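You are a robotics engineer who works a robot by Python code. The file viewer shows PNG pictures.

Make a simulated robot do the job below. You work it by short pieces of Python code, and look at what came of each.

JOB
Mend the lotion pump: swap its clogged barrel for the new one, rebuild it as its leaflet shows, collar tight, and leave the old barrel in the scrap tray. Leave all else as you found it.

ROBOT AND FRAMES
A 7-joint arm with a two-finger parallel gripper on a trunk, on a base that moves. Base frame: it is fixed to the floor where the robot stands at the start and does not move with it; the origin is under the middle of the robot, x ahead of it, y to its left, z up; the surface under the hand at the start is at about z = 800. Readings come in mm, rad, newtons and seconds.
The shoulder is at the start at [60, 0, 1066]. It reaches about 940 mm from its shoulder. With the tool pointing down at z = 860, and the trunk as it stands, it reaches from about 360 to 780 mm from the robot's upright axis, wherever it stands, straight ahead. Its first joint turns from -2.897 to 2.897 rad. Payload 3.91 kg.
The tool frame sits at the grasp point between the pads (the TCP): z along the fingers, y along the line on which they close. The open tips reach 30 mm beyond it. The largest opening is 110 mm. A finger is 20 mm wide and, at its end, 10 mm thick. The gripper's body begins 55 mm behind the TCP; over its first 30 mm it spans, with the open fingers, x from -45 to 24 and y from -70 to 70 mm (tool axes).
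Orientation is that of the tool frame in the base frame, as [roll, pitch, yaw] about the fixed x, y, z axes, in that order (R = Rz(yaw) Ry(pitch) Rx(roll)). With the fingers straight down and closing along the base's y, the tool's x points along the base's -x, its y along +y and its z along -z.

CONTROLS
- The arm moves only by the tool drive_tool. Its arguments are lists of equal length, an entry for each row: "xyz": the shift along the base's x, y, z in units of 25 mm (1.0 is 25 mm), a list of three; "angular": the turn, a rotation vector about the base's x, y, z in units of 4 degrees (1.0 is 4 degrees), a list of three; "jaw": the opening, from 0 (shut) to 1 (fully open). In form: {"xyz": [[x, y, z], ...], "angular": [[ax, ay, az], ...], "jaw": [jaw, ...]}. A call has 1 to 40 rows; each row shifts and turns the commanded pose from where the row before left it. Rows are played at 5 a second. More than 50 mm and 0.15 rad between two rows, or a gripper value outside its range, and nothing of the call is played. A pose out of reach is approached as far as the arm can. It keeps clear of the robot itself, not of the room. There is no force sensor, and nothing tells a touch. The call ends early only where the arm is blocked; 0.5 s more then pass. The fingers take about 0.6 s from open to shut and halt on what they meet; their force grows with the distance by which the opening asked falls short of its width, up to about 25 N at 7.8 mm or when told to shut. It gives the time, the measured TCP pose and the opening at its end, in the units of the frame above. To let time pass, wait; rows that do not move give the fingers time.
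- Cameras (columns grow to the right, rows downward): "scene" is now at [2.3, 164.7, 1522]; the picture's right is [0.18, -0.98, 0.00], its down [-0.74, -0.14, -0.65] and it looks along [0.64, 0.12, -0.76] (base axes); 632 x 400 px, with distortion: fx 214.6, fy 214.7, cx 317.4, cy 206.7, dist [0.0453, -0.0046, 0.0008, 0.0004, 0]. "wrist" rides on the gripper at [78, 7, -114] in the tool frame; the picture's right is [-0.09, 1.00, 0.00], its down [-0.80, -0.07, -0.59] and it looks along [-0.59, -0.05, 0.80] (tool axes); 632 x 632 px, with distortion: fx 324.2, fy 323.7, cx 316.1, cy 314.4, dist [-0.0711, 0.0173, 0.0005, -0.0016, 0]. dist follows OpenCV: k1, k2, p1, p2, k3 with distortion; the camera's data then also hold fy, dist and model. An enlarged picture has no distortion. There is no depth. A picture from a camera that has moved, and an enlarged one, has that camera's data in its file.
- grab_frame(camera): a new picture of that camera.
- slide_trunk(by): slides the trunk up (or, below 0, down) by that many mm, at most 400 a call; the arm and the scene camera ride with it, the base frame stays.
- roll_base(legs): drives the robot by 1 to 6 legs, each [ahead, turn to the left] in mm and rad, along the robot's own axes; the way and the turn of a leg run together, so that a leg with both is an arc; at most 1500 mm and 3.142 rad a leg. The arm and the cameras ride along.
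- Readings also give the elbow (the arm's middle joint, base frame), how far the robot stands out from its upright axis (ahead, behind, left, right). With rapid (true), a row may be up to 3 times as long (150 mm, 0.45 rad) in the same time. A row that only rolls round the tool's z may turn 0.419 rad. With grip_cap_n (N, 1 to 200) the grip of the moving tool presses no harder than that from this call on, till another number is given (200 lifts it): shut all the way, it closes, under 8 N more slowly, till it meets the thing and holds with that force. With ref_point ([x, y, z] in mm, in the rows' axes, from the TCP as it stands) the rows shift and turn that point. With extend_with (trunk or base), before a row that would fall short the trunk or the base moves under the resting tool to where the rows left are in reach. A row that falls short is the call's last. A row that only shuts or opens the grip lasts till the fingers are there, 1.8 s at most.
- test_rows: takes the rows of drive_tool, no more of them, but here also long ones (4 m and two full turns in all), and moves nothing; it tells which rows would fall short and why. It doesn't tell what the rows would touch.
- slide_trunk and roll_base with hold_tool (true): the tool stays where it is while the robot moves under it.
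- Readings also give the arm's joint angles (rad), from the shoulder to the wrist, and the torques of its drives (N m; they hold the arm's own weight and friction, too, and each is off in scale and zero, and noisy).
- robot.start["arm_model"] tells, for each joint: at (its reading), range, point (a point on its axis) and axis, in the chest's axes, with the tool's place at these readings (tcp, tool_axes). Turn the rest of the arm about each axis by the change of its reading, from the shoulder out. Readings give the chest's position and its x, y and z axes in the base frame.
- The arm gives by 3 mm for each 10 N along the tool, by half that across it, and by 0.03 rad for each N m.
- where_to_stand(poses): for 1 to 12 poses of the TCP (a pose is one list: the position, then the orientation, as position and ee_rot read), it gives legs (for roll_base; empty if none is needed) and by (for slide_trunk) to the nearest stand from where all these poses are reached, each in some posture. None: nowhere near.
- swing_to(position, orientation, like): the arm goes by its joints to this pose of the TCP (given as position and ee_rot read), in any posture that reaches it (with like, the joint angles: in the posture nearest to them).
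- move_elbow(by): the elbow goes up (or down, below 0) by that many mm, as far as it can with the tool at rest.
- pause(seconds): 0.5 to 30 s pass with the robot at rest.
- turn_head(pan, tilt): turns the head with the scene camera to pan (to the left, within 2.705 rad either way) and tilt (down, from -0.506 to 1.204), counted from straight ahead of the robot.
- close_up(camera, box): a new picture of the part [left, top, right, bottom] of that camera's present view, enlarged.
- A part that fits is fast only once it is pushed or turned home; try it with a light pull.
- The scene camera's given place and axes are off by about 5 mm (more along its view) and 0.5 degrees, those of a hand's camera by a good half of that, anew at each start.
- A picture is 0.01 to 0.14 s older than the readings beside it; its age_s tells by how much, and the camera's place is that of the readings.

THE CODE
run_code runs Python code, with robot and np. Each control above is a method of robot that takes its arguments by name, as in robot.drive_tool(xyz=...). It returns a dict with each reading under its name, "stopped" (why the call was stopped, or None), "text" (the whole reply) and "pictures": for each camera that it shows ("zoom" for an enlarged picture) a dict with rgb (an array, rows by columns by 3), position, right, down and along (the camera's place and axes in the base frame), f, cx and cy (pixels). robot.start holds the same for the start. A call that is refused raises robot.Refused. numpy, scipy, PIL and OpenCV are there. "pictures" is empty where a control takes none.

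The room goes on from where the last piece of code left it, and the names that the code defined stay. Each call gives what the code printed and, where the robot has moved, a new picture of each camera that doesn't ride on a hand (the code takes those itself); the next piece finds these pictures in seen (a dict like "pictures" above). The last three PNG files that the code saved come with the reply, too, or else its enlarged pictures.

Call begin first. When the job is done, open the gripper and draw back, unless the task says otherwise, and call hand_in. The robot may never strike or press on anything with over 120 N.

Request:
begin()

```text
The code runs in /workdir/runs/start0.
clock: 0.0
position: [461.8, -127.1, 1119.1]
ee_rot: [3.141, 0.001, 3.141]
grip_width: 110.1
joint angles: [0.206, 0.134, -0.11, 1.874, 0.016, 1.134, -0.321]
joint torques: [0.2, -11.46, 0.1, -6.66, 0.03, 0.05, 0.09]
elbow: [140.7, -23.2, 1438.9]
trunk travel left (down, up): [-511.0, 99.0]
robot x, y, heading: [-1.1, -2.2, -0.001]
stands out: [513.0, 250.0, 258.0, 258.0]
chest position: [-0.7, -0.0, 1065.8]
chest axes: [[1.0, 0.0, 0.0], [0.0, 1.0, 0.0], [0.0, 0.0, 1.0]]
head pan, tilt: [0.183, 0.859]
at 0 s; pictures: scene
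```

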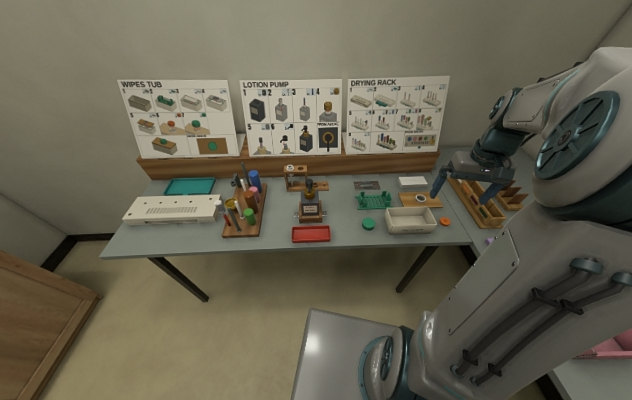

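```python
print(robot.start.keys())
print(robot.start['arm_model'])
from PIL import Image
def save(p,name):
    Image.fromarray(np.asarray(p['rgb']).astype(np.uint8)).save(name)
r=robot.close_up(camera='scene',box=[235,72,350,162]); save(r['pictures']['zoom'],'a.png')
print({k:v for k,v in r['pictures']['zoom'].items() if k!='rgb'}, r['pictures']['zoom']['rgb'].shape)
r=robot.close_up(camera='scene',box=[260,155,370,250]); save(r['pictures']['zoom'],'b.png')
r=robot.grab_frame(camera='wrist'); save(r['pictures']['wrist'],'c.png')
print({k:v for k,v in r['pictures']['wrist'].items() if k!='rgb'})
```

```text
dict_keys(['stopped', 'text', 'clock', 'position', 'ee_rot', 'grip_width', 'joint angles', 'joint torques', 'elbow', 'trunk travel left (down, up)', 'robot x, y, heading', 'stands out', 'chest position', 'chest axes', 'head pan, tilt', 'pictures', 'arm_model'])
{'at': [0.2056, 0.13387, -0.10996, 1.87396, 0.01606, 1.13446, -0.32132], 'range': [[-2.86234, 2.86234], [-1.46608, 2.05949], [-2.56563, 2.56563], [0.03491, 2.56563], [-2.86234, 2.86234], [-2.00713, 2.00713], [-3.00197, 3.00197]], 'point': [[60.0, 0.0, -159.9], [60.0, 0.0, 0.1], [74.9, -3.2, 113.0], [145.2, -22.1, 371.6], [256.9, -58.6, 358.6], [461.5, -126.7, 258.0], [461.5, -126.7, 188.0]], 'axis': [[0.0, 0.0, -1.0], [0.2042, 0.9789, 0.0], [0.1306, -0.0273, 0.9911], [0.3093, 0.9508, -0.0146], [0.86, -0.2863, -0.4225], [0.3158, 0.9488, 0.0], [0.0, -0.0001, -1.0]], 'slides': [False, False, False, False, False, False, False], 'tcp': [461.6, -126.7, 53.0], 'tool_axes': [[-1.0, 0.0, 0.0], [0.0, 1.0, -0.0001], [0.0, -0.0001, -1.0]]}
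{'position': array([   2.3,  164.7, 1522. ]), 'right': array([ 0.1831, -0.9831,  0.    ]), 'down': array([-0.7437, -0.1385, -0.654 ]), 'along': array([ 0.643 ,  0.1197, -0.7565]), 'f': 962.8, 'cx': 426.3, 'cy': 594.9, 'age_s': 0.118} (396, 632, 3)
{'position': array([ 382.8, -120.7, 1232.5]), 'right': array([ 0.0878,  0.9961, -0.0011]), 'down': array([ 0.8014, -0.07  ,  0.594 ]), 'along': array([ 0.5916, -0.053 , -0.8044]), 'f': 324.2, 'cx': 316.1, 'cy': 314.4, 'fy': 323.7, 'dist': array([-0.0711,  0.0173,  0.0005, -0.0016,  0.    ]), 'model': 'radial', 'age_s': 0.131}
at 0 s; pictures: a.png, b.png, c.png
```

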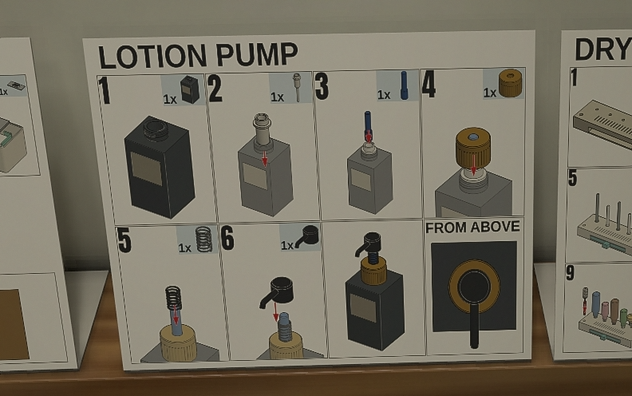

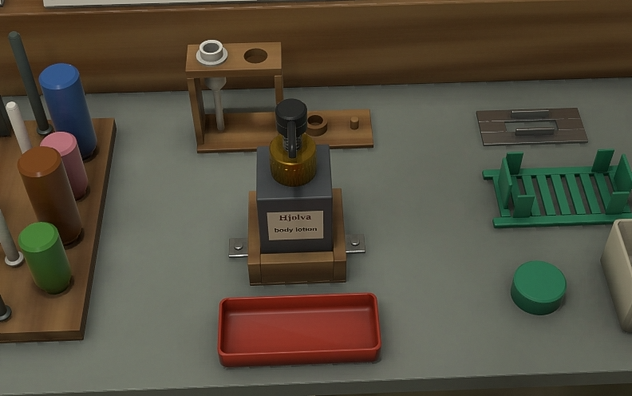

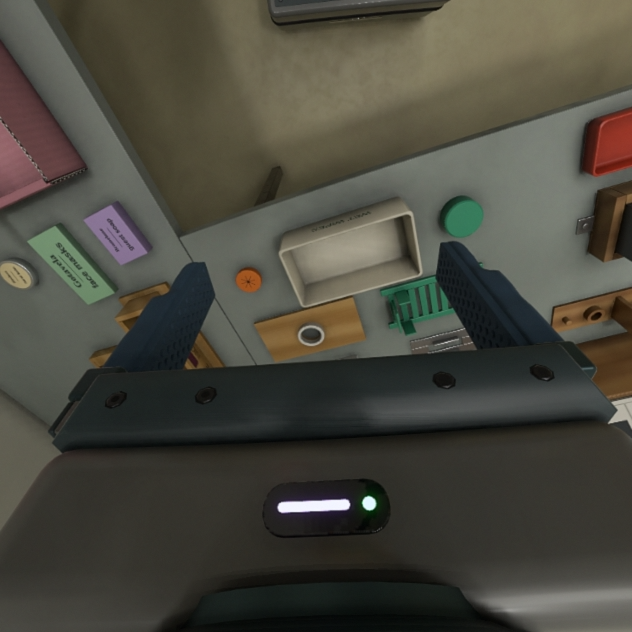

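```python
def zoom(cam,box,name):
    r=robot.close_up(camera=cam,box=box); p=r['pictures']['zoom']; save(p,name); return p
zoom('scene',[240,86,300,124],'a.png')
zoom('scene',[285,86,345,124],'b.png')
zoom('scene',[245,120,345,158],'c.png')
```

```text
at 0 s; pictures: a.png, b.png, c.png
```

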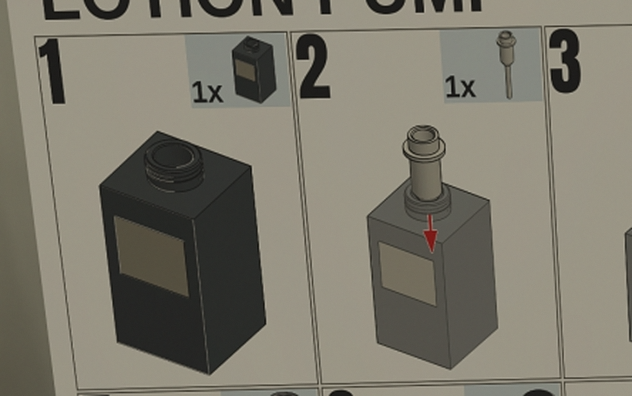

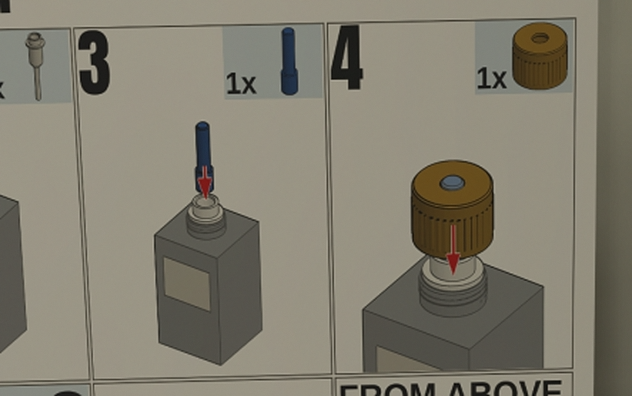

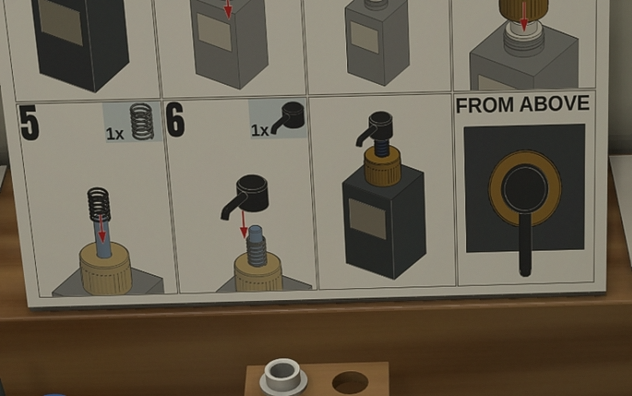

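```python
zoom('scene',[275,160,345,204],'a.png')
zoom('scene',[280,172,345,228],'b.png')
zoom('scene',[100,130,560,300],'c.png')
```

```text
at 0 s; pictures: a.png, b.png, c.png
```

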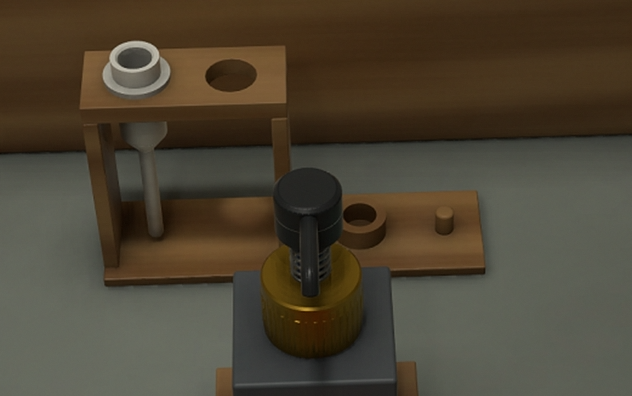

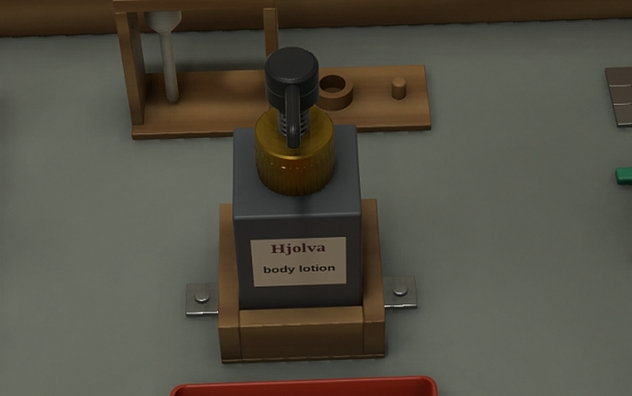

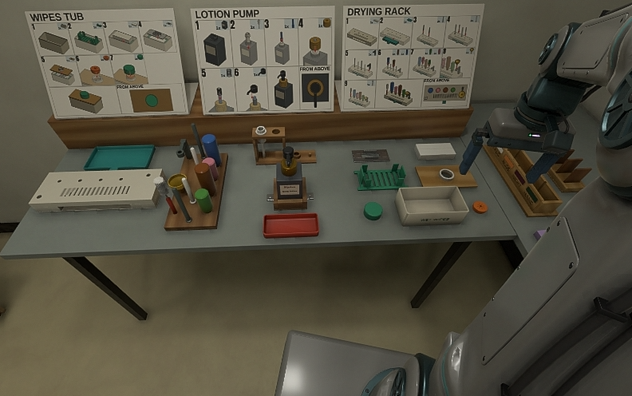

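```python
import cv2
from scipy.spatial.transform import Rotation as Rot
def ray(p,u,v):
    if 'dist' in p and p.get('dist') is not None:
        K=np.array([[p['f'],0,p['cx']],[0,p.get('fy',p['f']),p['cy']],[0,0,1]])
        xy=cv2.undistortPointsIter(np.array([[[u,v]]],float),K,np.array(p['dist'],float),None,None,(3,100,1e-9))[0,0]
    else:
        xy=np.array([(u-p['cx'])/p['f'],(v-p['cy'])/p['f']])
    d=xy[0]*np.array(p['right'])+xy[1]*np.array(p['down'])+np.array(p['along'])
    return np.array(p['position'],float),d/np.linalg.norm(d)
def onz(p,u,v,z):
    o,d=ray(p,u,v); return o+d*(z-o[2])/d[2]
def proj(p,X):
    X=np.atleast_2d(np.array(X,float))-np.array(p['position'])
    c=np.stack([X@np.array(p['right']),X@np.array(p['down']),X@np.array(p['along'])],1)
    K=np.array([[p['f'],0,p['cx']],[0,p.get('fy',p['f']),p['cy']],[0,0,1]])
    dist=np.array(p['dist'],float) if p.get('dist') is not None else np.zeros(5)
    return cv2.projectPoints(c,np.zeros(3),np.zeros(3),K,dist)[0][:,0]
def tri(obs):
    A=np.zeros((3,3));b=np.zeros(3)
    for p,u,v in obs:
        o,d=ray(p,u,v);M=np.eye(3)-np.outer(d,d);A+=M;b+=M@o
    X=np.linalg.solve(A,b)
    return X,[float(np.linalg.norm(np.cross(X-ray(p,u,v)[0],ray(p,u,v)[1]))) for p,u,v in obs]
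np.set_printoptions(precision=2,suppress=True)
S0=robot.grab_frame(camera='scene')['pictures']['scene']
Z=zoom('scene',[260,155,370,250],'a.png')
for n,(u,v) in dict(cradleL=(249,284),cradleR=(347,281),trayL=(221,364),trayR=(380,360),standL=(197,152),standR=(374,147),edgeL=(10,391),edgeR=(620,372),boltL=(238,246),boltR=(354,242)).items():
    print(n,onz(Z,u,v,800))
W=robot.grab_frame(camera='wrist')['pictures']['wrist']
print(tri([(W,586,224),(Z,354,242)]))
print(tri([(W,462,216),(Z,539,280)]))
zoom('scene',[280,215,345,250],'b.png')
```

```text
cradleL [512.9  337.85 800.  ]
cradleR [534.49 242.28 800.  ]
trayL [418.27 341.49 800.  ]
trayR [449.66 196.56 800.  ]
standL [682.64 440.03 800.  ]
standR [727.33 243.91 800.  ]
edgeL [355.55 523.   800.  ]
edgeR [477.55 -23.53 800.  ]
boltL [558.21 360.64 800.  ]
boltR [585.44 243.59 800.  ]
(array([569.69, 240.73, 815.2 ]), [2.8835600028275623, 2.883560002827527])
(array([542.34,  56.19, 830.24]), [4.333222324754803, 4.333222324754851])
at 0 s; pictures: a.png, b.png
```

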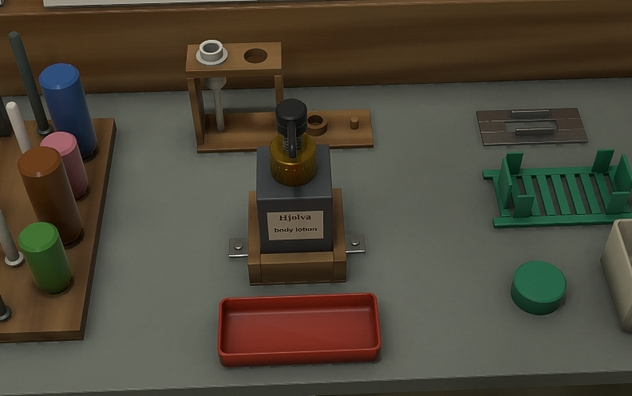

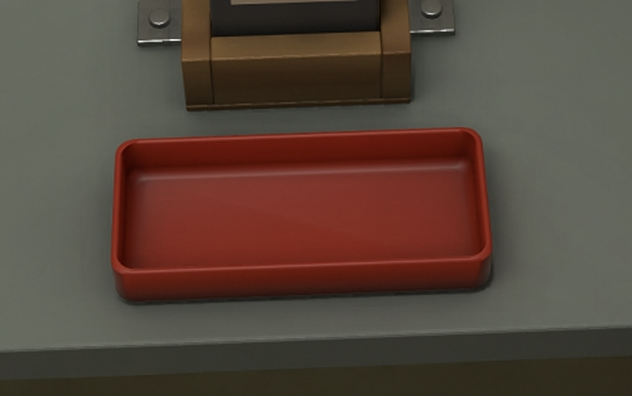

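```python
print('corner',onz(W,180,236,805), onz(W,60,50,805), onz(W,620,92,805))
print('base',onz(S0,310,308,300),onz(S0,292,398,300))
r=robot.turn_head(pan=0.9,tilt=1.0); print(r['text'])
save(robot.grab_frame(camera='scene')['pictures']['scene'],'a.png')
r=robot.turn_head(pan=0.183,tilt=0.859)
```

```text
corner [ 543.46 -327.66  805.  ] [ 323.53 -389.27  805.  ] [412.27 225.41 805.  ]
base [335.59 266.77 300.  ] [-15.4  269.52 300.  ]
clock: 1.5
position: [461.8, -127.1, 1119.1]
ee_rot: [3.141, 0.001, 3.141]
grip_width: 110.1
joint angles: [0.206, 0.134, -0.11, 1.874, 0.016, 1.134, -0.321]
joint torques: [-0.06, -10.56, -0.07, -6.5, -0.01, 0.09, 0.07]
elbow: [140.7, -23.2, 1438.9]
trunk travel left (down, up): [-511.0, 99.0]
robot x, y, heading: [-1.1, -2.2, -0.001]
stands out: [513.0, 250.0, 278.0, 258.0]
chest position: [-0.7, 0.1, 1065.8]
chest axes: [[1.0, 0.0, 0.0], [0.0, 1.0, 0.0], [0.0, 0.0, 1.0]]
head pan, tilt: [0.899, 1.0]
at 3 s; pictures: scene, a.png
```

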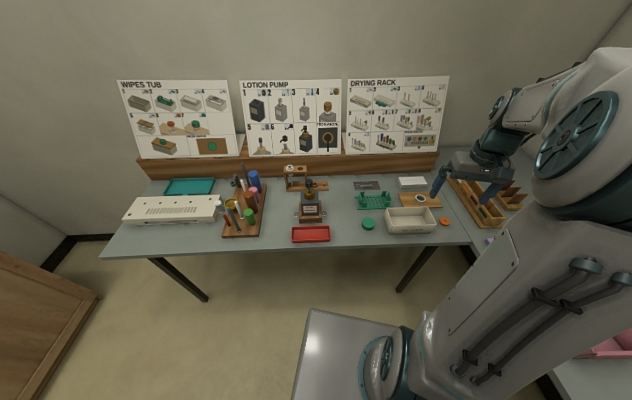

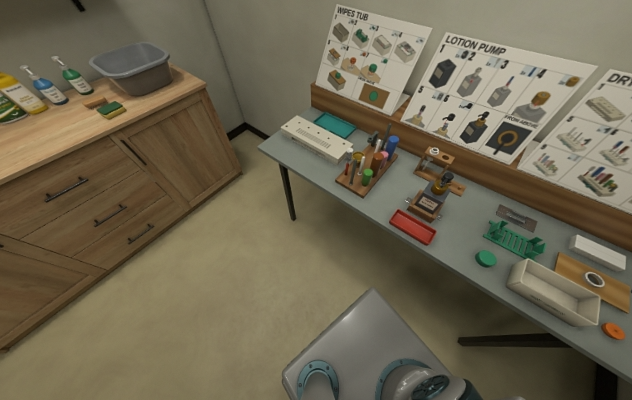

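```python
r=robot.roll_base(legs=[[0,0.22],[100,0]]); print(r['text'])
r=robot.turn_head(pan=0.0,tilt=0.85); print(r['text'])
```

```text
clock: 5.1
position: [575.7, -0.5, 1120.0]
ee_rot: [3.141, -0.001, -2.92]
grip_width: 110.1
joint angles: [0.206, 0.133, -0.11, 1.874, 0.016, 1.134, -0.321]
joint torques: [-0.01, -10.75, 0.45, -6.31, 0.01, 0.09, 0.06]
elbow: [241.6, 32.1, 1436.5]
trunk travel left (down, up): [-511.0, 99.0]
robot x, y, heading: [97.6, 22.7, 0.22]
stands out: [513.0, 256.0, 258.0, 258.0]
chest position: [96.9, 21.9, 1065.5]
chest axes: [[0.9759, 0.2181, -0.0004], [-0.2181, 0.9759, 0.0], [0.0004, 0.0001, 1.0]]
head pan, tilt: [0.182, 0.857]
clock: 6.3
position: [575.4, -0.5, 1120.2]
ee_rot: [3.141, -0.001, -2.92]
grip_width: 110.1
joint angles: [0.206, 0.133, -0.11, 1.874, 0.016, 1.134, -0.321]
joint torques: [0.25, -10.84, 0.23, -6.59, -0.04, 0.09, 0.02]
elbow: [241.6, 32.1, 1436.5]
trunk travel left (down, up): [-511.0, 99.0]
robot x, y, heading: [97.6, 22.7, 0.22]
stands out: [512.0, 256.0, 258.0, 258.0]
chest position: [96.5, 21.8, 1065.5]
chest axes: [[0.9759, 0.2182, 0.0], [-0.2182, 0.9759, 0.0], [0.0, 0.0, 1.0]]
head pan, tilt: [0.0, 0.85]
at 6 s; pictures: scene
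```

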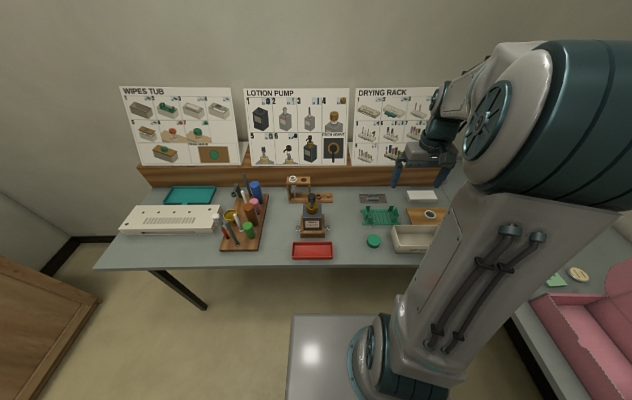

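```python
TH=0.22
RT=Rot.from_euler('z',TH).as_matrix()   # table->base
def T(p):
    q=dict(p)
    for k in ['position','right','down','along']: q[k]=RT.T@np.array(p[k],float)
    return q
def grab(cam,name=None):
    p=T(robot.grab_frame(camera=cam)['pictures'][cam])
    if name: save(p,name)
    return p
def zoom(cam,box,name=None):
    p=T(robot.close_up(camera=cam,box=[int(round(b)) for b in box])['pictures']['zoom'])
    if name: save(p,name)
    return p
def pose(r):
    return RT.T@np.array(r['position'],float), RT.T@Rot.from_euler('xyz',r['ee_rot']).as_matrix()
R0=np.diag([-1.,1,-1])
def RY(yaw=0,pitch=0,roll=0):
    # degrees; yaw about z (CCW from above); pitch>0 : fingers point outward (+u)
    return Rot.from_euler('z',yaw,degrees=True).as_matrix()@Rot.from_euler('y',-pitch,degrees=True).as_matrix()@Rot.from_euler('x',roll,degrees=True).as_matrix()@R0
class St: pass
st=St(); st.r=r; st.p,st.R=pose(r); st.jaw=1.0
def rows_to(p0,Ra,p,Rb,step,astep):
    d=p-p0; rv=Rot.from_matrix(Rb@Ra.T).as_rotvec()
    n=max(1,int(np.ceil(np.linalg.norm(d)/step-1e-6)),int(np.ceil(np.degrees(np.linalg.norm(rv))/astep-1e-6)))
    return [(RT@d/n/25).tolist()]*n,[(RT@np.degrees(rv)/n/4).tolist()]*n
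def report(r):
    p,R=pose(r); e=Rot.from_matrix(R@R0.T).as_euler('xyz',degrees=True)
    ee=np.degrees(Rot.from_matrix(R@st.R.T).as_rotvec())
    print('t=%.0f'%r['clock'],'pos',p,'err',p-st.p,'rot',e,'rerr',ee,'grip',r['grip_width'],'stop',r['stopped'])
def go(p=None,R=None,jaw=None,step=25,astep=7,cap=None,extra=0,quiet=False):
    p=st.p.copy() if p is None else np.array(p,float); R=st.R if R is None else R
    j=st.jaw if jaw is None else jaw
    X,A=rows_to(st.p,st.R,p,R,step,astep)
    X=X+[[0,0,0]]*extra; A=A+[[0,0,0]]*extra
    for i in range(0,len(X),40):
        kw={} if cap is None else dict(grip_cap_n=cap)
        r=robot.drive_tool(xyz=X[i:i+40],angular=A[i:i+40],jaw=[j]*len(X[i:i+40]),**kw)
        st.r=r
        if r['stopped']:
            print('STOPPED',r['text']); st.p,st.R=pose(r); st.jaw=j; raise RuntimeError('stopped')
    st.p,st.R,st.jaw=p,R,j
    if not quiet: report(r)
    return r
def mv(d,**k): return go(st.p+np.array(d,float),**k)
def jaw(mm,cap=None,extra=2): return go(jaw=mm/110,cap=cap,extra=extra)
print(st.p,st.R)
S=grab('scene')
Z=zoom('scene',[270,168,350,242],'a.png')
for n,(u,v) in dict(cradleL=(299,238),cradleR=(326,238)).items(): print(n,onz(S,u,v,805))
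r=go([570,170,1150],RY(0))
print(r['text'])
W1=grab('wrist','b.png')
```

```text
[ 561.42 -126.06 1120.2 ] [[-1. -0. -0.]
 [-0.  1.  0.]
 [ 0.  0. -1.]]
cradleL [569.98 222.71 805.  ]
cradleR [569.98 116.26 805.  ]
t=9 pos [ 566.76  170.01 1148.5 ] err [-3.24  0.01 -1.5 ] rot [-0.03  0.06  0.09] rerr [-0.03  0.06  0.09] grip 110.1 stop None
clock: 9.1
position: [516.0, 289.6, 1148.5]
ee_rot: [-3.141, -0.001, -2.92]
grip_width: 110.1
joint angles: [-0.227, 0.168, 0.192, 1.749, -0.035, 1.23, 0.428]
joint torques: [0.22, -12.07, 0.87, -6.9, 0.06, 0.1, 0.11]
elbow: [242.4, 84.7, 1437.8]
joints allow a turn about the tool's z of: [2.618, -3.491]
trunk travel left (down, up): [-511.0, 99.0]
robot x, y, heading: [97.6, 22.7, 0.22]
stands out: [519.0, 256.0, 258.0, 258.0]
chest position: [96.5, 21.6, 1065.5]
chest axes: [[0.9759, 0.2182, 0.0001], [-0.2182, 0.9759, 0.0001], [-0.0001, -0.0002, 1.0]]
head pan, tilt: [0.0, 0.85]
at 9 s; pictures: scene, a.png, b.png
```

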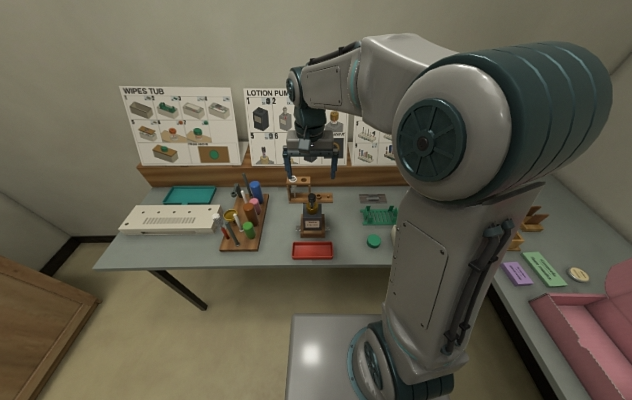

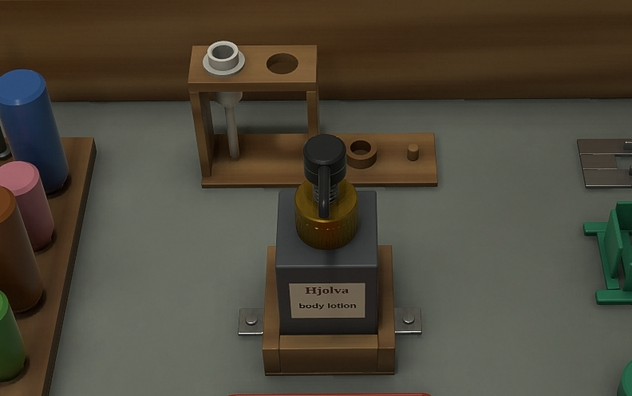

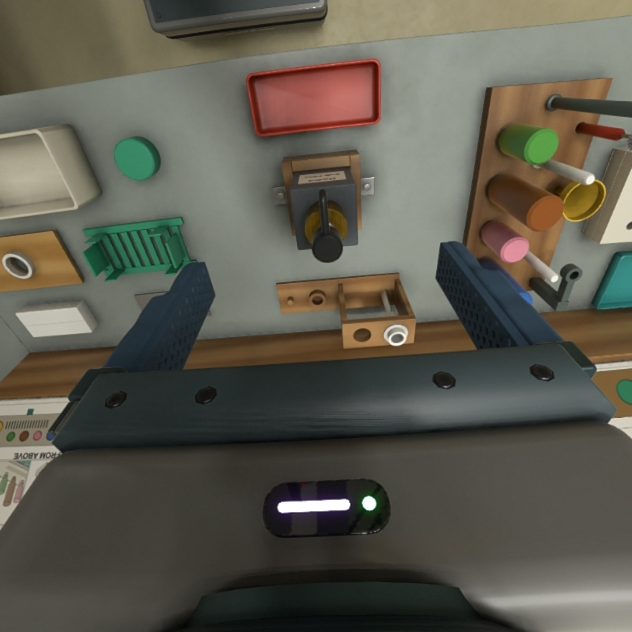

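```python
def trim(n=2,tol=0.25,axes=(1,1,1),quiet=False,rot=True):
    for i in range(n):
        p,R=pose(st.r); d=(st.p-p)*np.array(axes); rv=Rot.from_matrix(st.R@R.T).as_rotvec()*(1 if rot else 0)
        if np.linalg.norm(d)<tol and np.degrees(np.linalg.norm(rv))<0.15: break
        st.r=robot.drive_tool(xyz=[(RT@d/25).tolist(),[0,0,0]],angular=[(RT@np.degrees(rv)/4).tolist(),[0,0,0]],jaw=[st.jaw]*2)
    if not quiet: report(st.r)
go(extra=2)
trim()
W1=grab('wrist')
W1z=zoom('wrist',[255,140,425,360],'a.png')
go([650,170,1120]); trim()
W2=grab('wrist','b.png')
```

```text
t=10 pos [ 566.86  169.99 1148.7 ] err [-3.14 -0.01 -1.3 ] rot [0.03 0.06 0.09] rerr [0.03 0.06 0.09] grip 110.1 stop None
t=11 pos [ 570.54  169.48 1149.3 ] err [ 0.54 -0.52 -0.7 ] rot [0.03 0.06 0.09] rerr [0.03 0.06 0.09] grip 110.1 stop None
t=12 pos [ 648.73  170.44 1120.3 ] err [-1.27  0.44  0.3 ] rot [-0.03 -0.17 -0.71] rerr [-0.04 -0.17 -0.71] grip 110.1 stop None
t=13 pos [ 651.7   168.13 1119.6 ] err [ 1.7  -1.87 -0.4 ] rot [-0.03  0.23  0.03] rerr [-0.03  0.23  0.03] grip 110.1 stop None
at 13 s; pictures: scene, a.png, b.png
```

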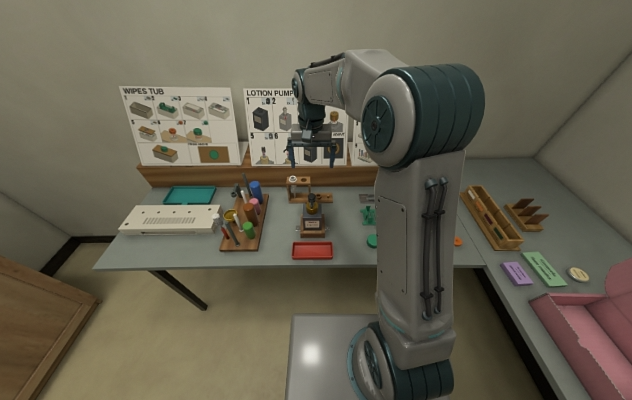

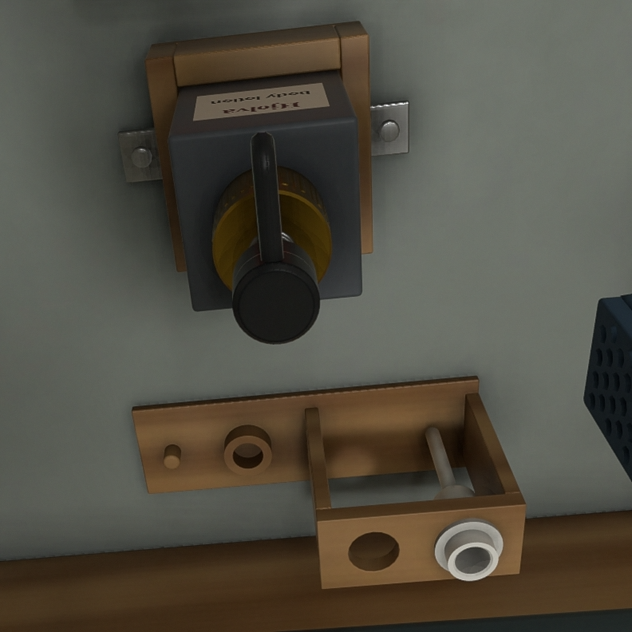

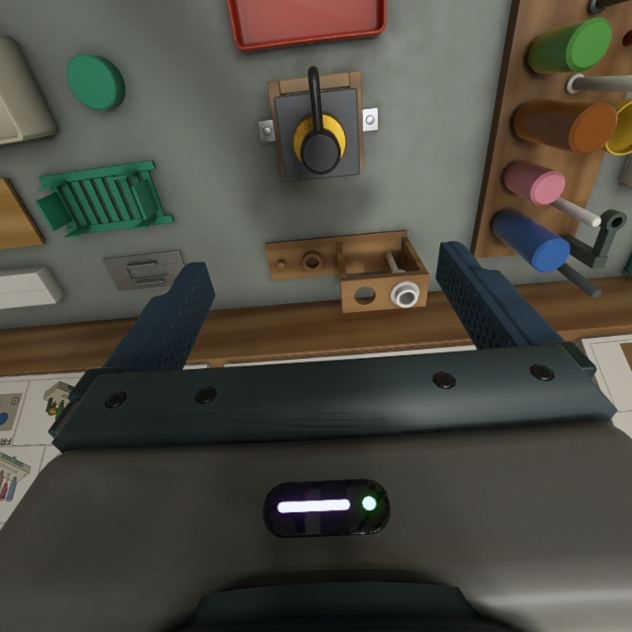

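```python
print(st.r['text'])
go(extra=3); print(st.r['joint angles'])
go(extra=3); print(st.r['joint angles'])
for i in range(4):
    trim(1); print(st.r['joint angles'])
```

```text
clock: 13.3
position: [599.3, 306.3, 1119.6]
ee_rot: [-3.141, -0.004, -2.921]
grip_width: 110.1
joint angles: [-0.208, 0.389, 0.168, 1.518, -0.066, 1.243, 0.386]
joint torques: [0.58, -16.23, 0.5, -6.57, 0.07, 0.08, 0.06]
elbow: [314.7, 113.6, 1405.7]
joints allow a turn about the tool's z of: [2.793, -4.189]
trunk travel left (down, up): [-511.0, 99.0]
robot x, y, heading: [97.6, 22.7, 0.22]
stands out: [603.0, 256.0, 258.0, 258.0]
chest position: [96.2, 20.6, 1065.8]
chest axes: [[0.9759, 0.2182, 0.0], [-0.2182, 0.9759, -0.0001], [0.0, 0.0, 1.0]]
head pan, tilt: [0.0, 0.85]
t=14 pos [ 651.72  168.23 1119.5 ] err [ 1.72 -1.77 -0.5 ] rot [-0.03  0.23  0.03] rerr [-0.03  0.23  0.03] grip 110.1 stop None
[-0.208, 0.389, 0.168, 1.518, -0.066, 1.243, 0.386]
t=15 pos [ 651.72  168.23 1119.5 ] err [ 1.72 -1.77 -0.5 ] rot [-0.03  0.23  0.03] rerr [-0.03  0.23  0.03] grip 110.1 stop None
[-0.208, 0.389, 0.168, 1.518, -0.066, 1.243, 0.386]
t=16 pos [ 649.72  171.65 1120.  ] err [-0.28  1.65  0.  ] rot [-0.15  0.23  0.03] rerr [-0.15  0.23  0.03] grip 110.1 stop None
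[-0.211, 0.387, 0.169, 1.524, -0.066, 1.241, 0.389]
t=16 pos [ 650.01  168.82 1120.4 ] err [ 0.01 -1.18  0.4 ] rot [-0.09 -0.23 -0.08] rerr [-0.09 -0.23 -0.08] grip 110.1 stop None
[-0.209, 0.382, 0.168, 1.529, -0.068, 1.232, 0.387]
t=17 pos [ 648.73  170.44 1122.  ] err [-1.27  0.44  2.  ] rot [-0.09 -0.34 -0.08] rerr [-0.09 -0.34 -0.08] grip 110.1 stop None
[-0.211, 0.38, 0.169, 1.531, -0.07, 1.232, 0.391]
t=17 pos [ 650.65  170.31 1119.  ] err [ 0.65  0.31 -1.  ] rot [0.38 0.34 0.09] rerr [0.38 0.34 0.09] grip 110.1 stop None
[-0.204, 0.387, 0.169, 1.527, -0.059, 1.234, 0.38]
at 17 s; pictures: scene
```

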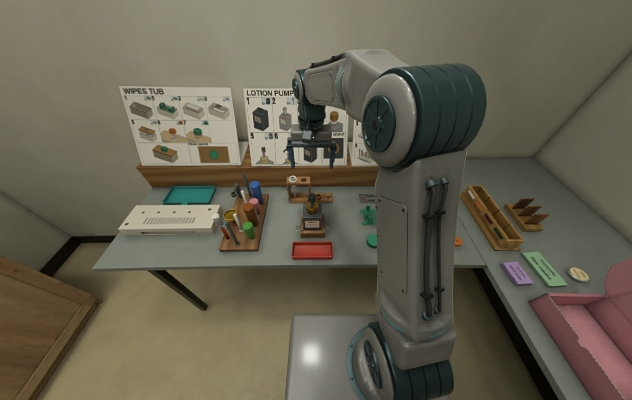

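```python
def raw(d,a=(0,0,0),z=1):
    st.r=robot.drive_tool(xyz=[(RT@np.array(d,float)/25).tolist()]+[[0,0,0]]*z,angular=[(RT@np.array(a,float)/4).tolist()]+[[0,0,0]]*z,jaw=[st.jaw]*(1+z))
    return pose(st.r)
for ax in range(3):
    for s in [1,1,1,1,-1,-1,-1,-1]:
        d=np.zeros(3); d[ax]=0.5*s
        p,R=raw(d); print(ax,s,p-st.p,Rot.from_matrix(R@R0.T).as_euler('xyz',degrees=True))
```

```text
0 1 [ 2.11 -0.01 -0.6 ] [0.38 0.23 0.09]
0 1 [ 2.02  0.01 -0.7 ] [0.38 0.23 0.09]
0 1 [ 2.87  0.64 -1.4 ] [0.38 0.23 0.09]
0 1 [ 2.66  0.58 -1.4 ] [0.38 0.23 0.09]
0 -1 [ 2.66  0.58 -1.4 ] [0.38 0.23 0.09]
0 -1 [ 2.68  0.68 -1.4 ] [0.38 0.23 0.09]
0 -1 [ 0.62  0.63 -0.7 ] [0.38 0.23 0.09]
0 -1 [ 0.91  0.56 -2.7 ] [0.38 0.23 0.09]
1 1 [-0.76 -0.5  -1.1 ] [0.38 0.23 0.09]
1 1 [ 0.57  0.43 -1.3 ] [0.38 0.23 0.09]
1 1 [ 0.77  0.39 -1.4 ] [0.38 0.23 0.09]
1 1 [ 0.9  1.9 -1.3] [0.38 0.23 0.09]
1 -1 [ 1.31  0.99 -1.9 ] [0.38 0.23 0.09]
1 -1 [ 1.47  0.33 -1.2 ] [0.38 0.23 0.09]
1 -1 [ 1.47  0.33 -1.1 ] [0.38 0.23 0.09]
1 -1 [ 1.06  0.32 -2.1 ] [0.38 0.23 0.09]
2 1 [ 0.42 -1.17 -0.8 ] [0.38 0.23 0.09]
2 1 [ 0.34 -1.05 -0.8 ] [0.38 0.23 0.09]
2 1 [-0.34 -0.9   0.7 ] [0.38 0.23 0.09]
2 1 [ 0.76 -1.04  1.  ] [0.38 0.23 0.09]
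2 -1 [ 0.76 -1.04  1.  ] [0.38 0.23 0.09]
2 -1 [ 1.25 -0.23  0.  ] [0.38 0.23 0.09]
2 -1 [ 1.05 -0.19  0.1 ] [0.38 0.23 0.09]
2 -1 [ 1.3  -0.45 -2.  ] [0.38 0.23 0.09]
at 30 s; pictures: scene
```

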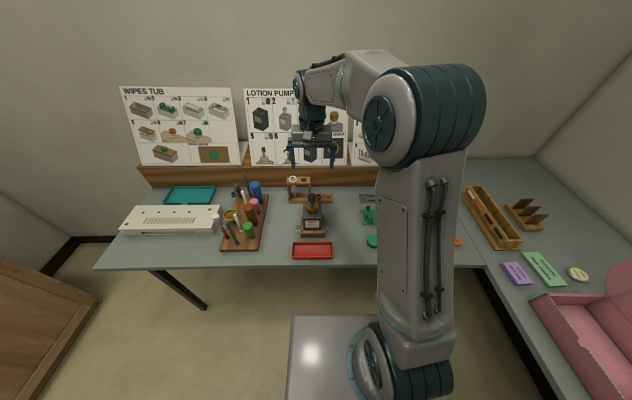

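```python
go([700,170,1090])
W3=grab('wrist','c.png')
W3z=zoom('wrist',[240,20,450,290],'a.png')
print(tri([(W1z,276,303),(W2,321,153),(Z,325,149)]))
print(tri([(W1z,472,561),(W2,406,298),(Z,223,50)]))
print(tri([(W1z,141,158),(W2,266,130),(Z,407,316)]))
print(tri([(W1z,389,130),(W2,370,119),(Z,251,317)]))
```

```text
t=31 pos [ 700.91  169.63 1089.9 ] err [ 0.91 -0.37 -0.1 ] rot [0.38 0.34 0.09] rerr [0.38 0.34 0.09] grip 110.1 stop None
(array([ 610.79,  174.03, 1000.09]), [2.5385742782500333, 2.2082475577674736, 4.581616869843015])
(array([765.21, 253.34, 950.06]), [2.719170472108613, 1.6753092674793162, 3.248628227729222])
(array([611.51, 114.59, 819.76]), [2.070584335243455, 1.115587197684536, 3.1447849177043787])
(array([608.88, 231.58, 823.24]), [2.066303582134546, 1.64088802042086, 3.323238467367282])
at 31 s; pictures: scene, c.png, a.png
```

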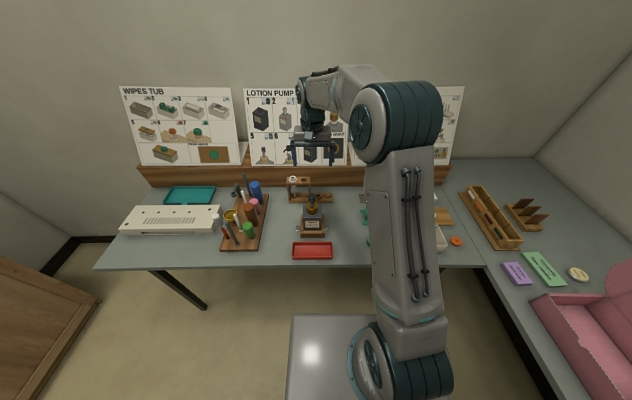

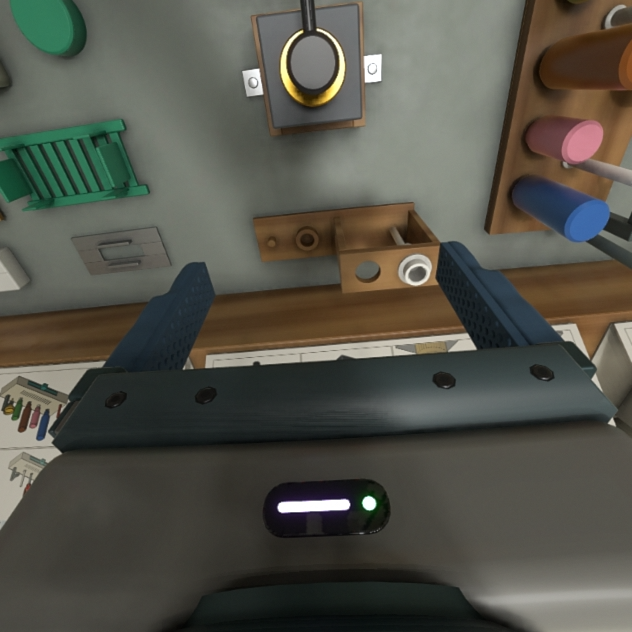

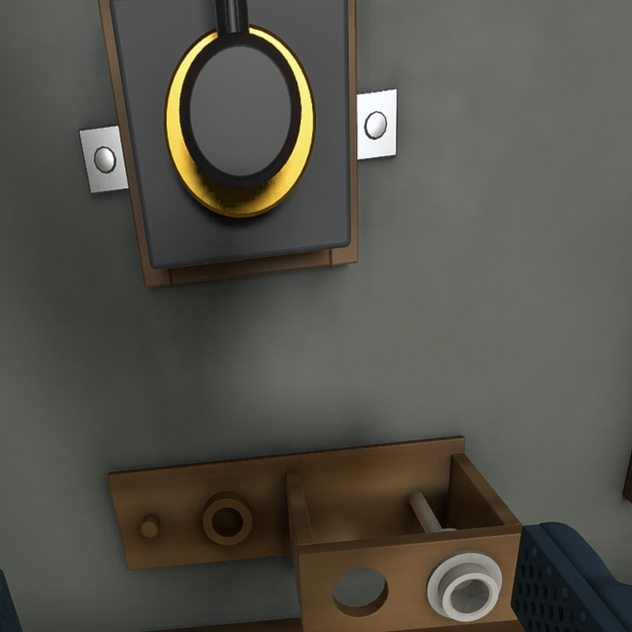

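```python
views=[]
def zat(cam,X,half,name=None,full=None):
    if full is None: full=grab(cam)
    u,v=proj(full,X)[0]; H,Wd=full['rgb'].shape[:2]
    hx=half; hy=half*H/Wd
    u=np.clip(u,hx,Wd-hx); v=np.clip(v,hy,H-hy)
    return zoom(cam,[u-hx,v-hy,u+hx,v+hy],name)
def sheet(ims,name,cols=3,size=None):
    ims=[np.asarray(i['rgb'] if isinstance(i,dict) else i).astype(np.uint8) for i in ims]
    if size: ims=[cv2.resize(i,(size,int(size*i.shape[0]/i.shape[1])),interpolation=cv2.INTER_AREA) for i in ims]
    h=max(i.shape[0] for i in ims);w=max(i.shape[1] for i in ims); rows=(len(ims)+cols-1)//cols
    o=np.zeros((rows*h,cols*w,3),np.uint8)
    for k,i in enumerate(ims): o[k//cols*h:k//cols*h+i.shape[0],k%cols*w:k%cols*w+i.shape[1]]=i
    Image.fromarray(o).save(name)
PTS=dict(head=[610,174,1000],barrel=[765,253,950],ring=[765,155,835])
def view(p,R):
    go(p,R,extra=2)
    f=grab('wrist'); v=dict(full=f,pose=pose(st.r))
    for k,X in PTS.items(): v[k]=zat('wrist',X,53,full=f)
    views.append(v); return v
view([690,190,1080],RY(0))
view([660,200,1080],RY(45))
view([680,230,1080],RY(90))
view([690,230,1120],RY(130))
view([680,170,1080],RY(-45))
view([690,170,1080],RY(-90))
sheet([v['full'] for v in views],'a.png',size=450)
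sheet([v['barrel'] for v in views],'b.png',size=400)
sheet([v['head'] for v in views],'c.png',size=400)
```

```text
t=32 pos [ 689.31  190.16 1078.6 ] err [-0.69  0.16 -1.4 ] rot [0.38 0.23 0.09] rerr [0.38 0.23 0.09] grip 110.1 stop None
t=34 pos [ 662.12  199.62 1078.8 ] err [ 2.12 -0.38 -1.2 ] rot [ 0.32  0.11 45.07] rerr [0.15 0.31 0.07] grip 110.1 stop None
t=36 pos [ 681.25  230.18 1078.5 ] err [ 1.25  0.18 -1.5 ] rot [ 0.15  0.52 89.82] rerr [-0.52  0.15 -0.18] grip 110.1 stop None
t=37 pos [ 690.9   231.61 1120.4 ] err [0.9  1.61 0.4 ] rot [  0.26   0.69 130.04] rerr [-0.7  -0.24  0.04] grip 110.1 stop None
t=43 pos [ 682.04  170.47 1079.1 ] err [ 2.04  0.47 -0.9 ] rot [  0.15   0.4  -45.35] rerr [ 0.39  0.18 -0.36] grip 110.1 stop None
t=45 pos [ 689.81  171.29 1079.  ] err [-0.19  1.29 -1.  ] rot [  0.32   0.4  -90.1 ] rerr [ 0.4  -0.32 -0.1 ] grip 110.1 stop None
at 45 s; pictures: scene, a.png, b.png, c.png
```

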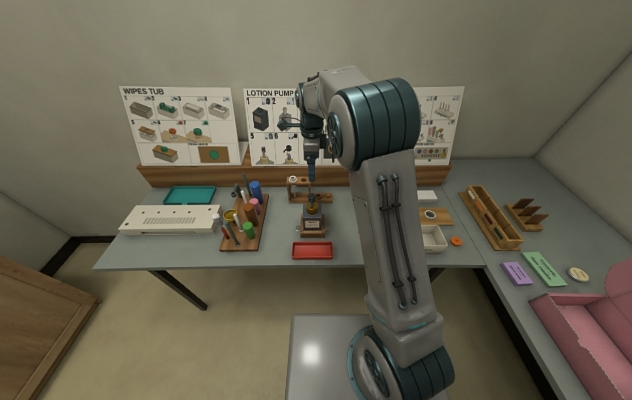

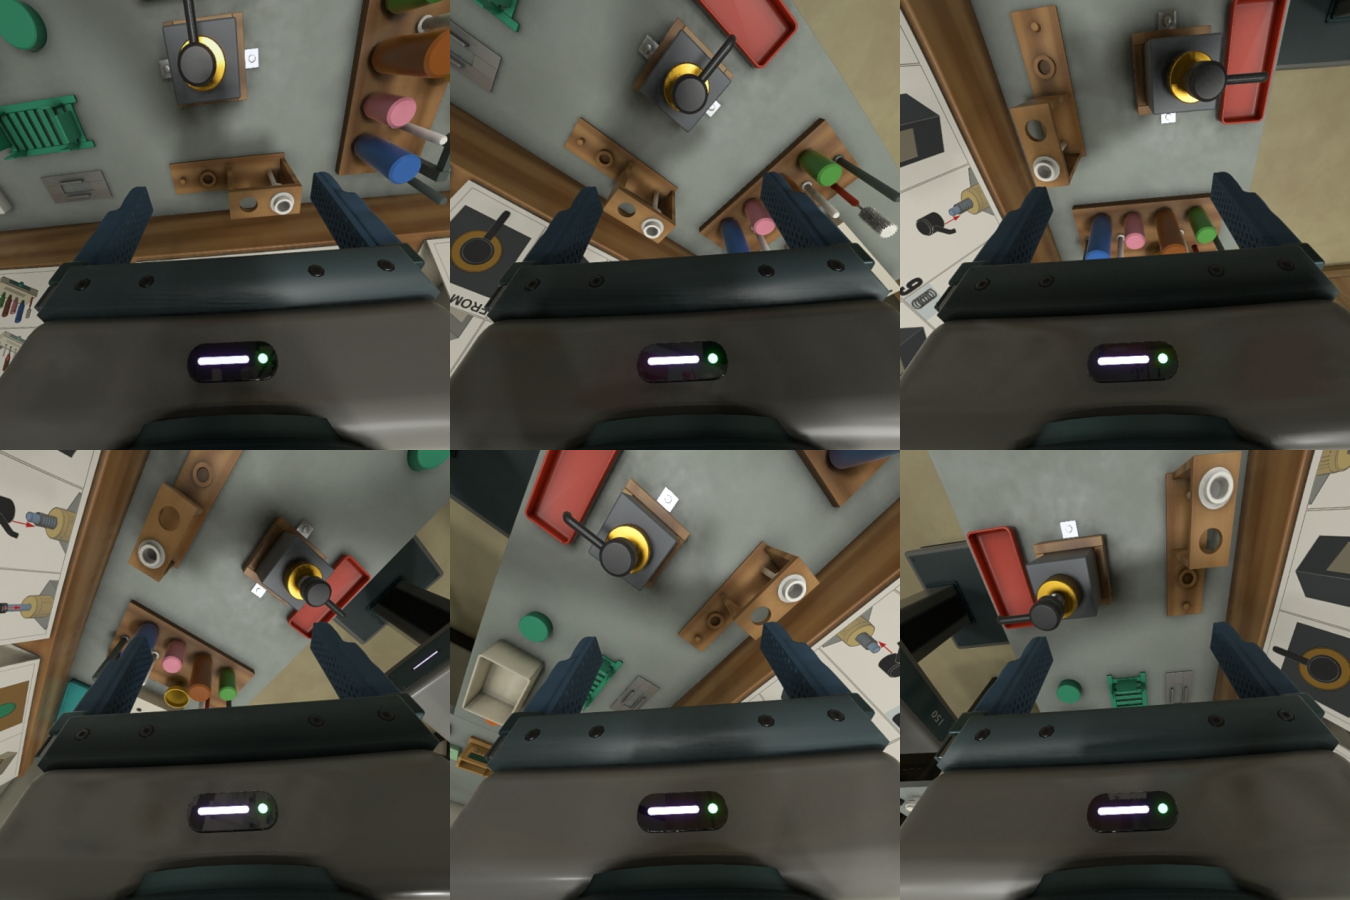

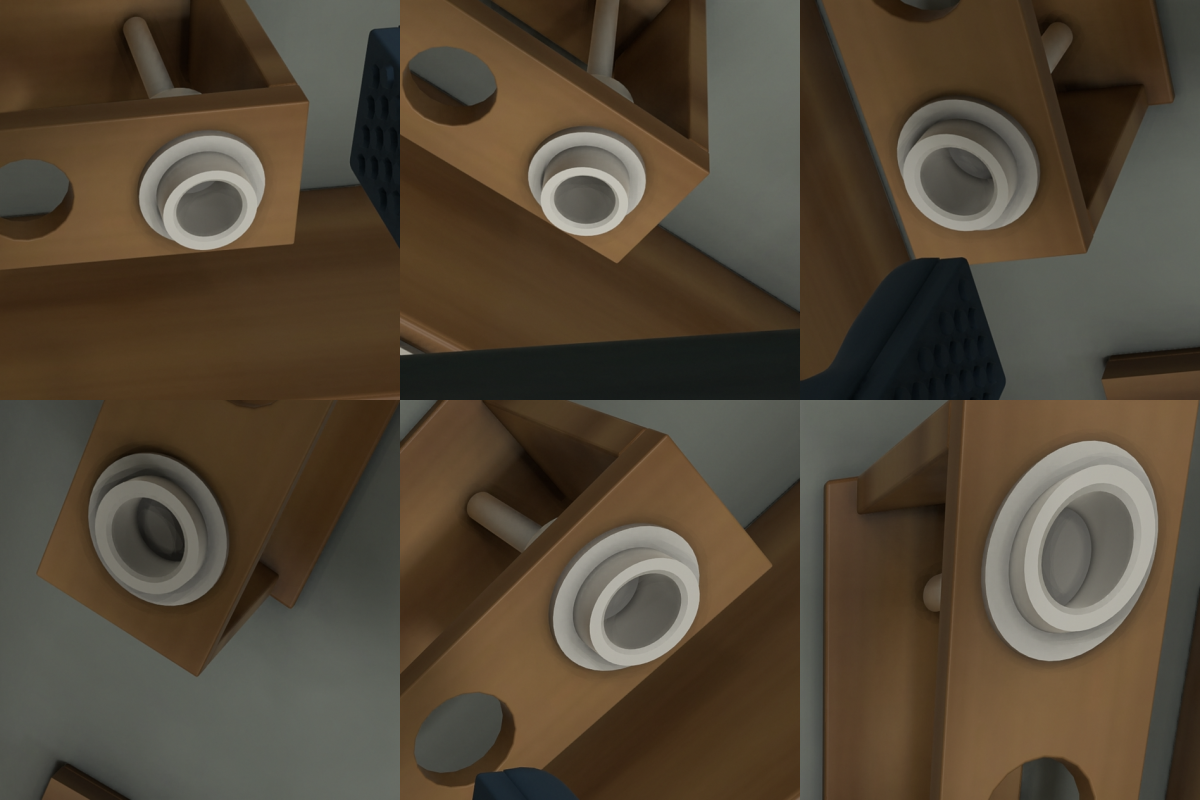

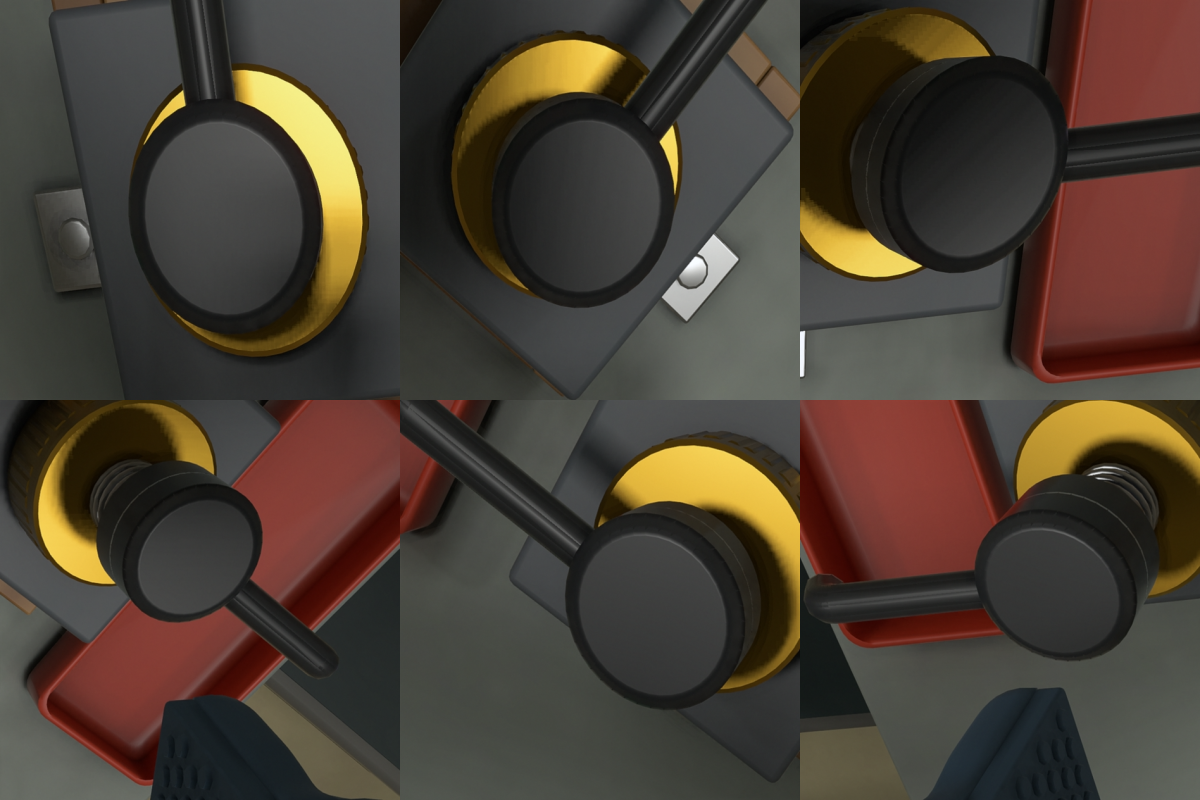

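```python
from scipy.optimize import least_squares
from scipy.ndimage import map_coordinates, gaussian_filter, gaussian_filter1d
def rect(p,c,half=25,res=0.125,grid=5,mark=True):
    n=int(2*half/res); a=(np.arange(n)-n/2+.5)*res
    # image: up=+u, left=+v
    U=c[0]-a[:,None]+0*a[None,:]; V=c[1]-a[None,:]+0*a[:,None]
    uv=proj(p,np.stack([U.ravel(),V.ravel(),np.full(n*n,c[2])],1)).reshape(n,n,2).astype(np.float32)
    o=cv2.remap(np.asarray(p['rgb']).astype(np.uint8),uv[...,0],uv[...,1],cv2.INTER_LINEAR)
    if mark:
        o=o.copy()
        for k in np.arange(-half//grid*grid,half+1,grid):
            i=int(n/2+k/res)
            cv2.line(o,(i,n//2-3),(i,n//2+3),(0,255,0),1); cv2.line(o,(n//2-3,i),(n//2+3,i),(0,255,0),1)
    return o
def circ_pts(c,r,n=72):
    t=np.linspace(0,2*np.pi,n,endpoint=False)
    return np.array(c,float)+r*np.stack([np.cos(t),np.sin(t),0*t],1)
def draw(p,circles,col=(0,255,0),img=None):
    o=np.asarray(p['rgb']).astype(np.uint8).copy() if img is None else img
    for c,r in circles:
        for u,v in proj(p,circ_pts(c,r,60)):
            if abs(u)<5000 and abs(v)<5000: cv2.circle(o,(int(round(u)),int(round(v))),1,col,-1)
    return o
def fitc(p,c,r,pol,win=2.0,iters=3,fixr=False,chan=None,arc=None,ret=False):
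    g=np.asarray(p['rgb']).astype(float); g=g.mean(2) if chan is None else g@np.array(chan,float)
    g=gaussian_filter(g,1.0); c=np.array(c,float)
    t=np.linspace(0,2*np.pi,90,endpoint=False) if arc is None else np.radians(np.linspace(arc[0],arc[1],70))
    D=np.stack([np.cos(t),np.sin(t),0*t],1)
    for it in range(iters):
        s=np.linspace(-win,win,81)
        P=c+(r+s)[None,:,None]*D[:,None,:]
        uv=proj(p,P.reshape(-1,3))
        val=map_coordinates(g,[uv[:,1],uv[:,0]],order=1,mode='nearest').reshape(len(t),-1)
        gr=np.gradient(val,axis=1); gr=np.abs(gr) if pol==0 else gr*pol
        k=gr.argmax(1); E=P[np.arange(len(t)),k][:,:2]
        f=lambda x: np.hypot(*(E-x[:2]).T)-(r if fixr else x[2])
        sol=least_squares(f,[c[0],c[1],r],loss='cauchy',f_scale=0.12)
        c[:2]=sol.x[:2]; r=r if fixr else sol.x[2]; win=max(win*0.6,0.5)
    inl=np.mean(np.abs(sol.fun)<0.2)
    return c,r,inl
sheet([rect(v['barrel'],PTS['barrel']) for v in views],'a.png')
sheet([rect(v['head'],PTS['head']) for v in views],'b.png')
sheet([rect(v['ring'],PTS['ring'],half=50,res=.25) for v in views],'c.png')
```

```text
at 45 s; pictures: a.png, b.png, c.png
```

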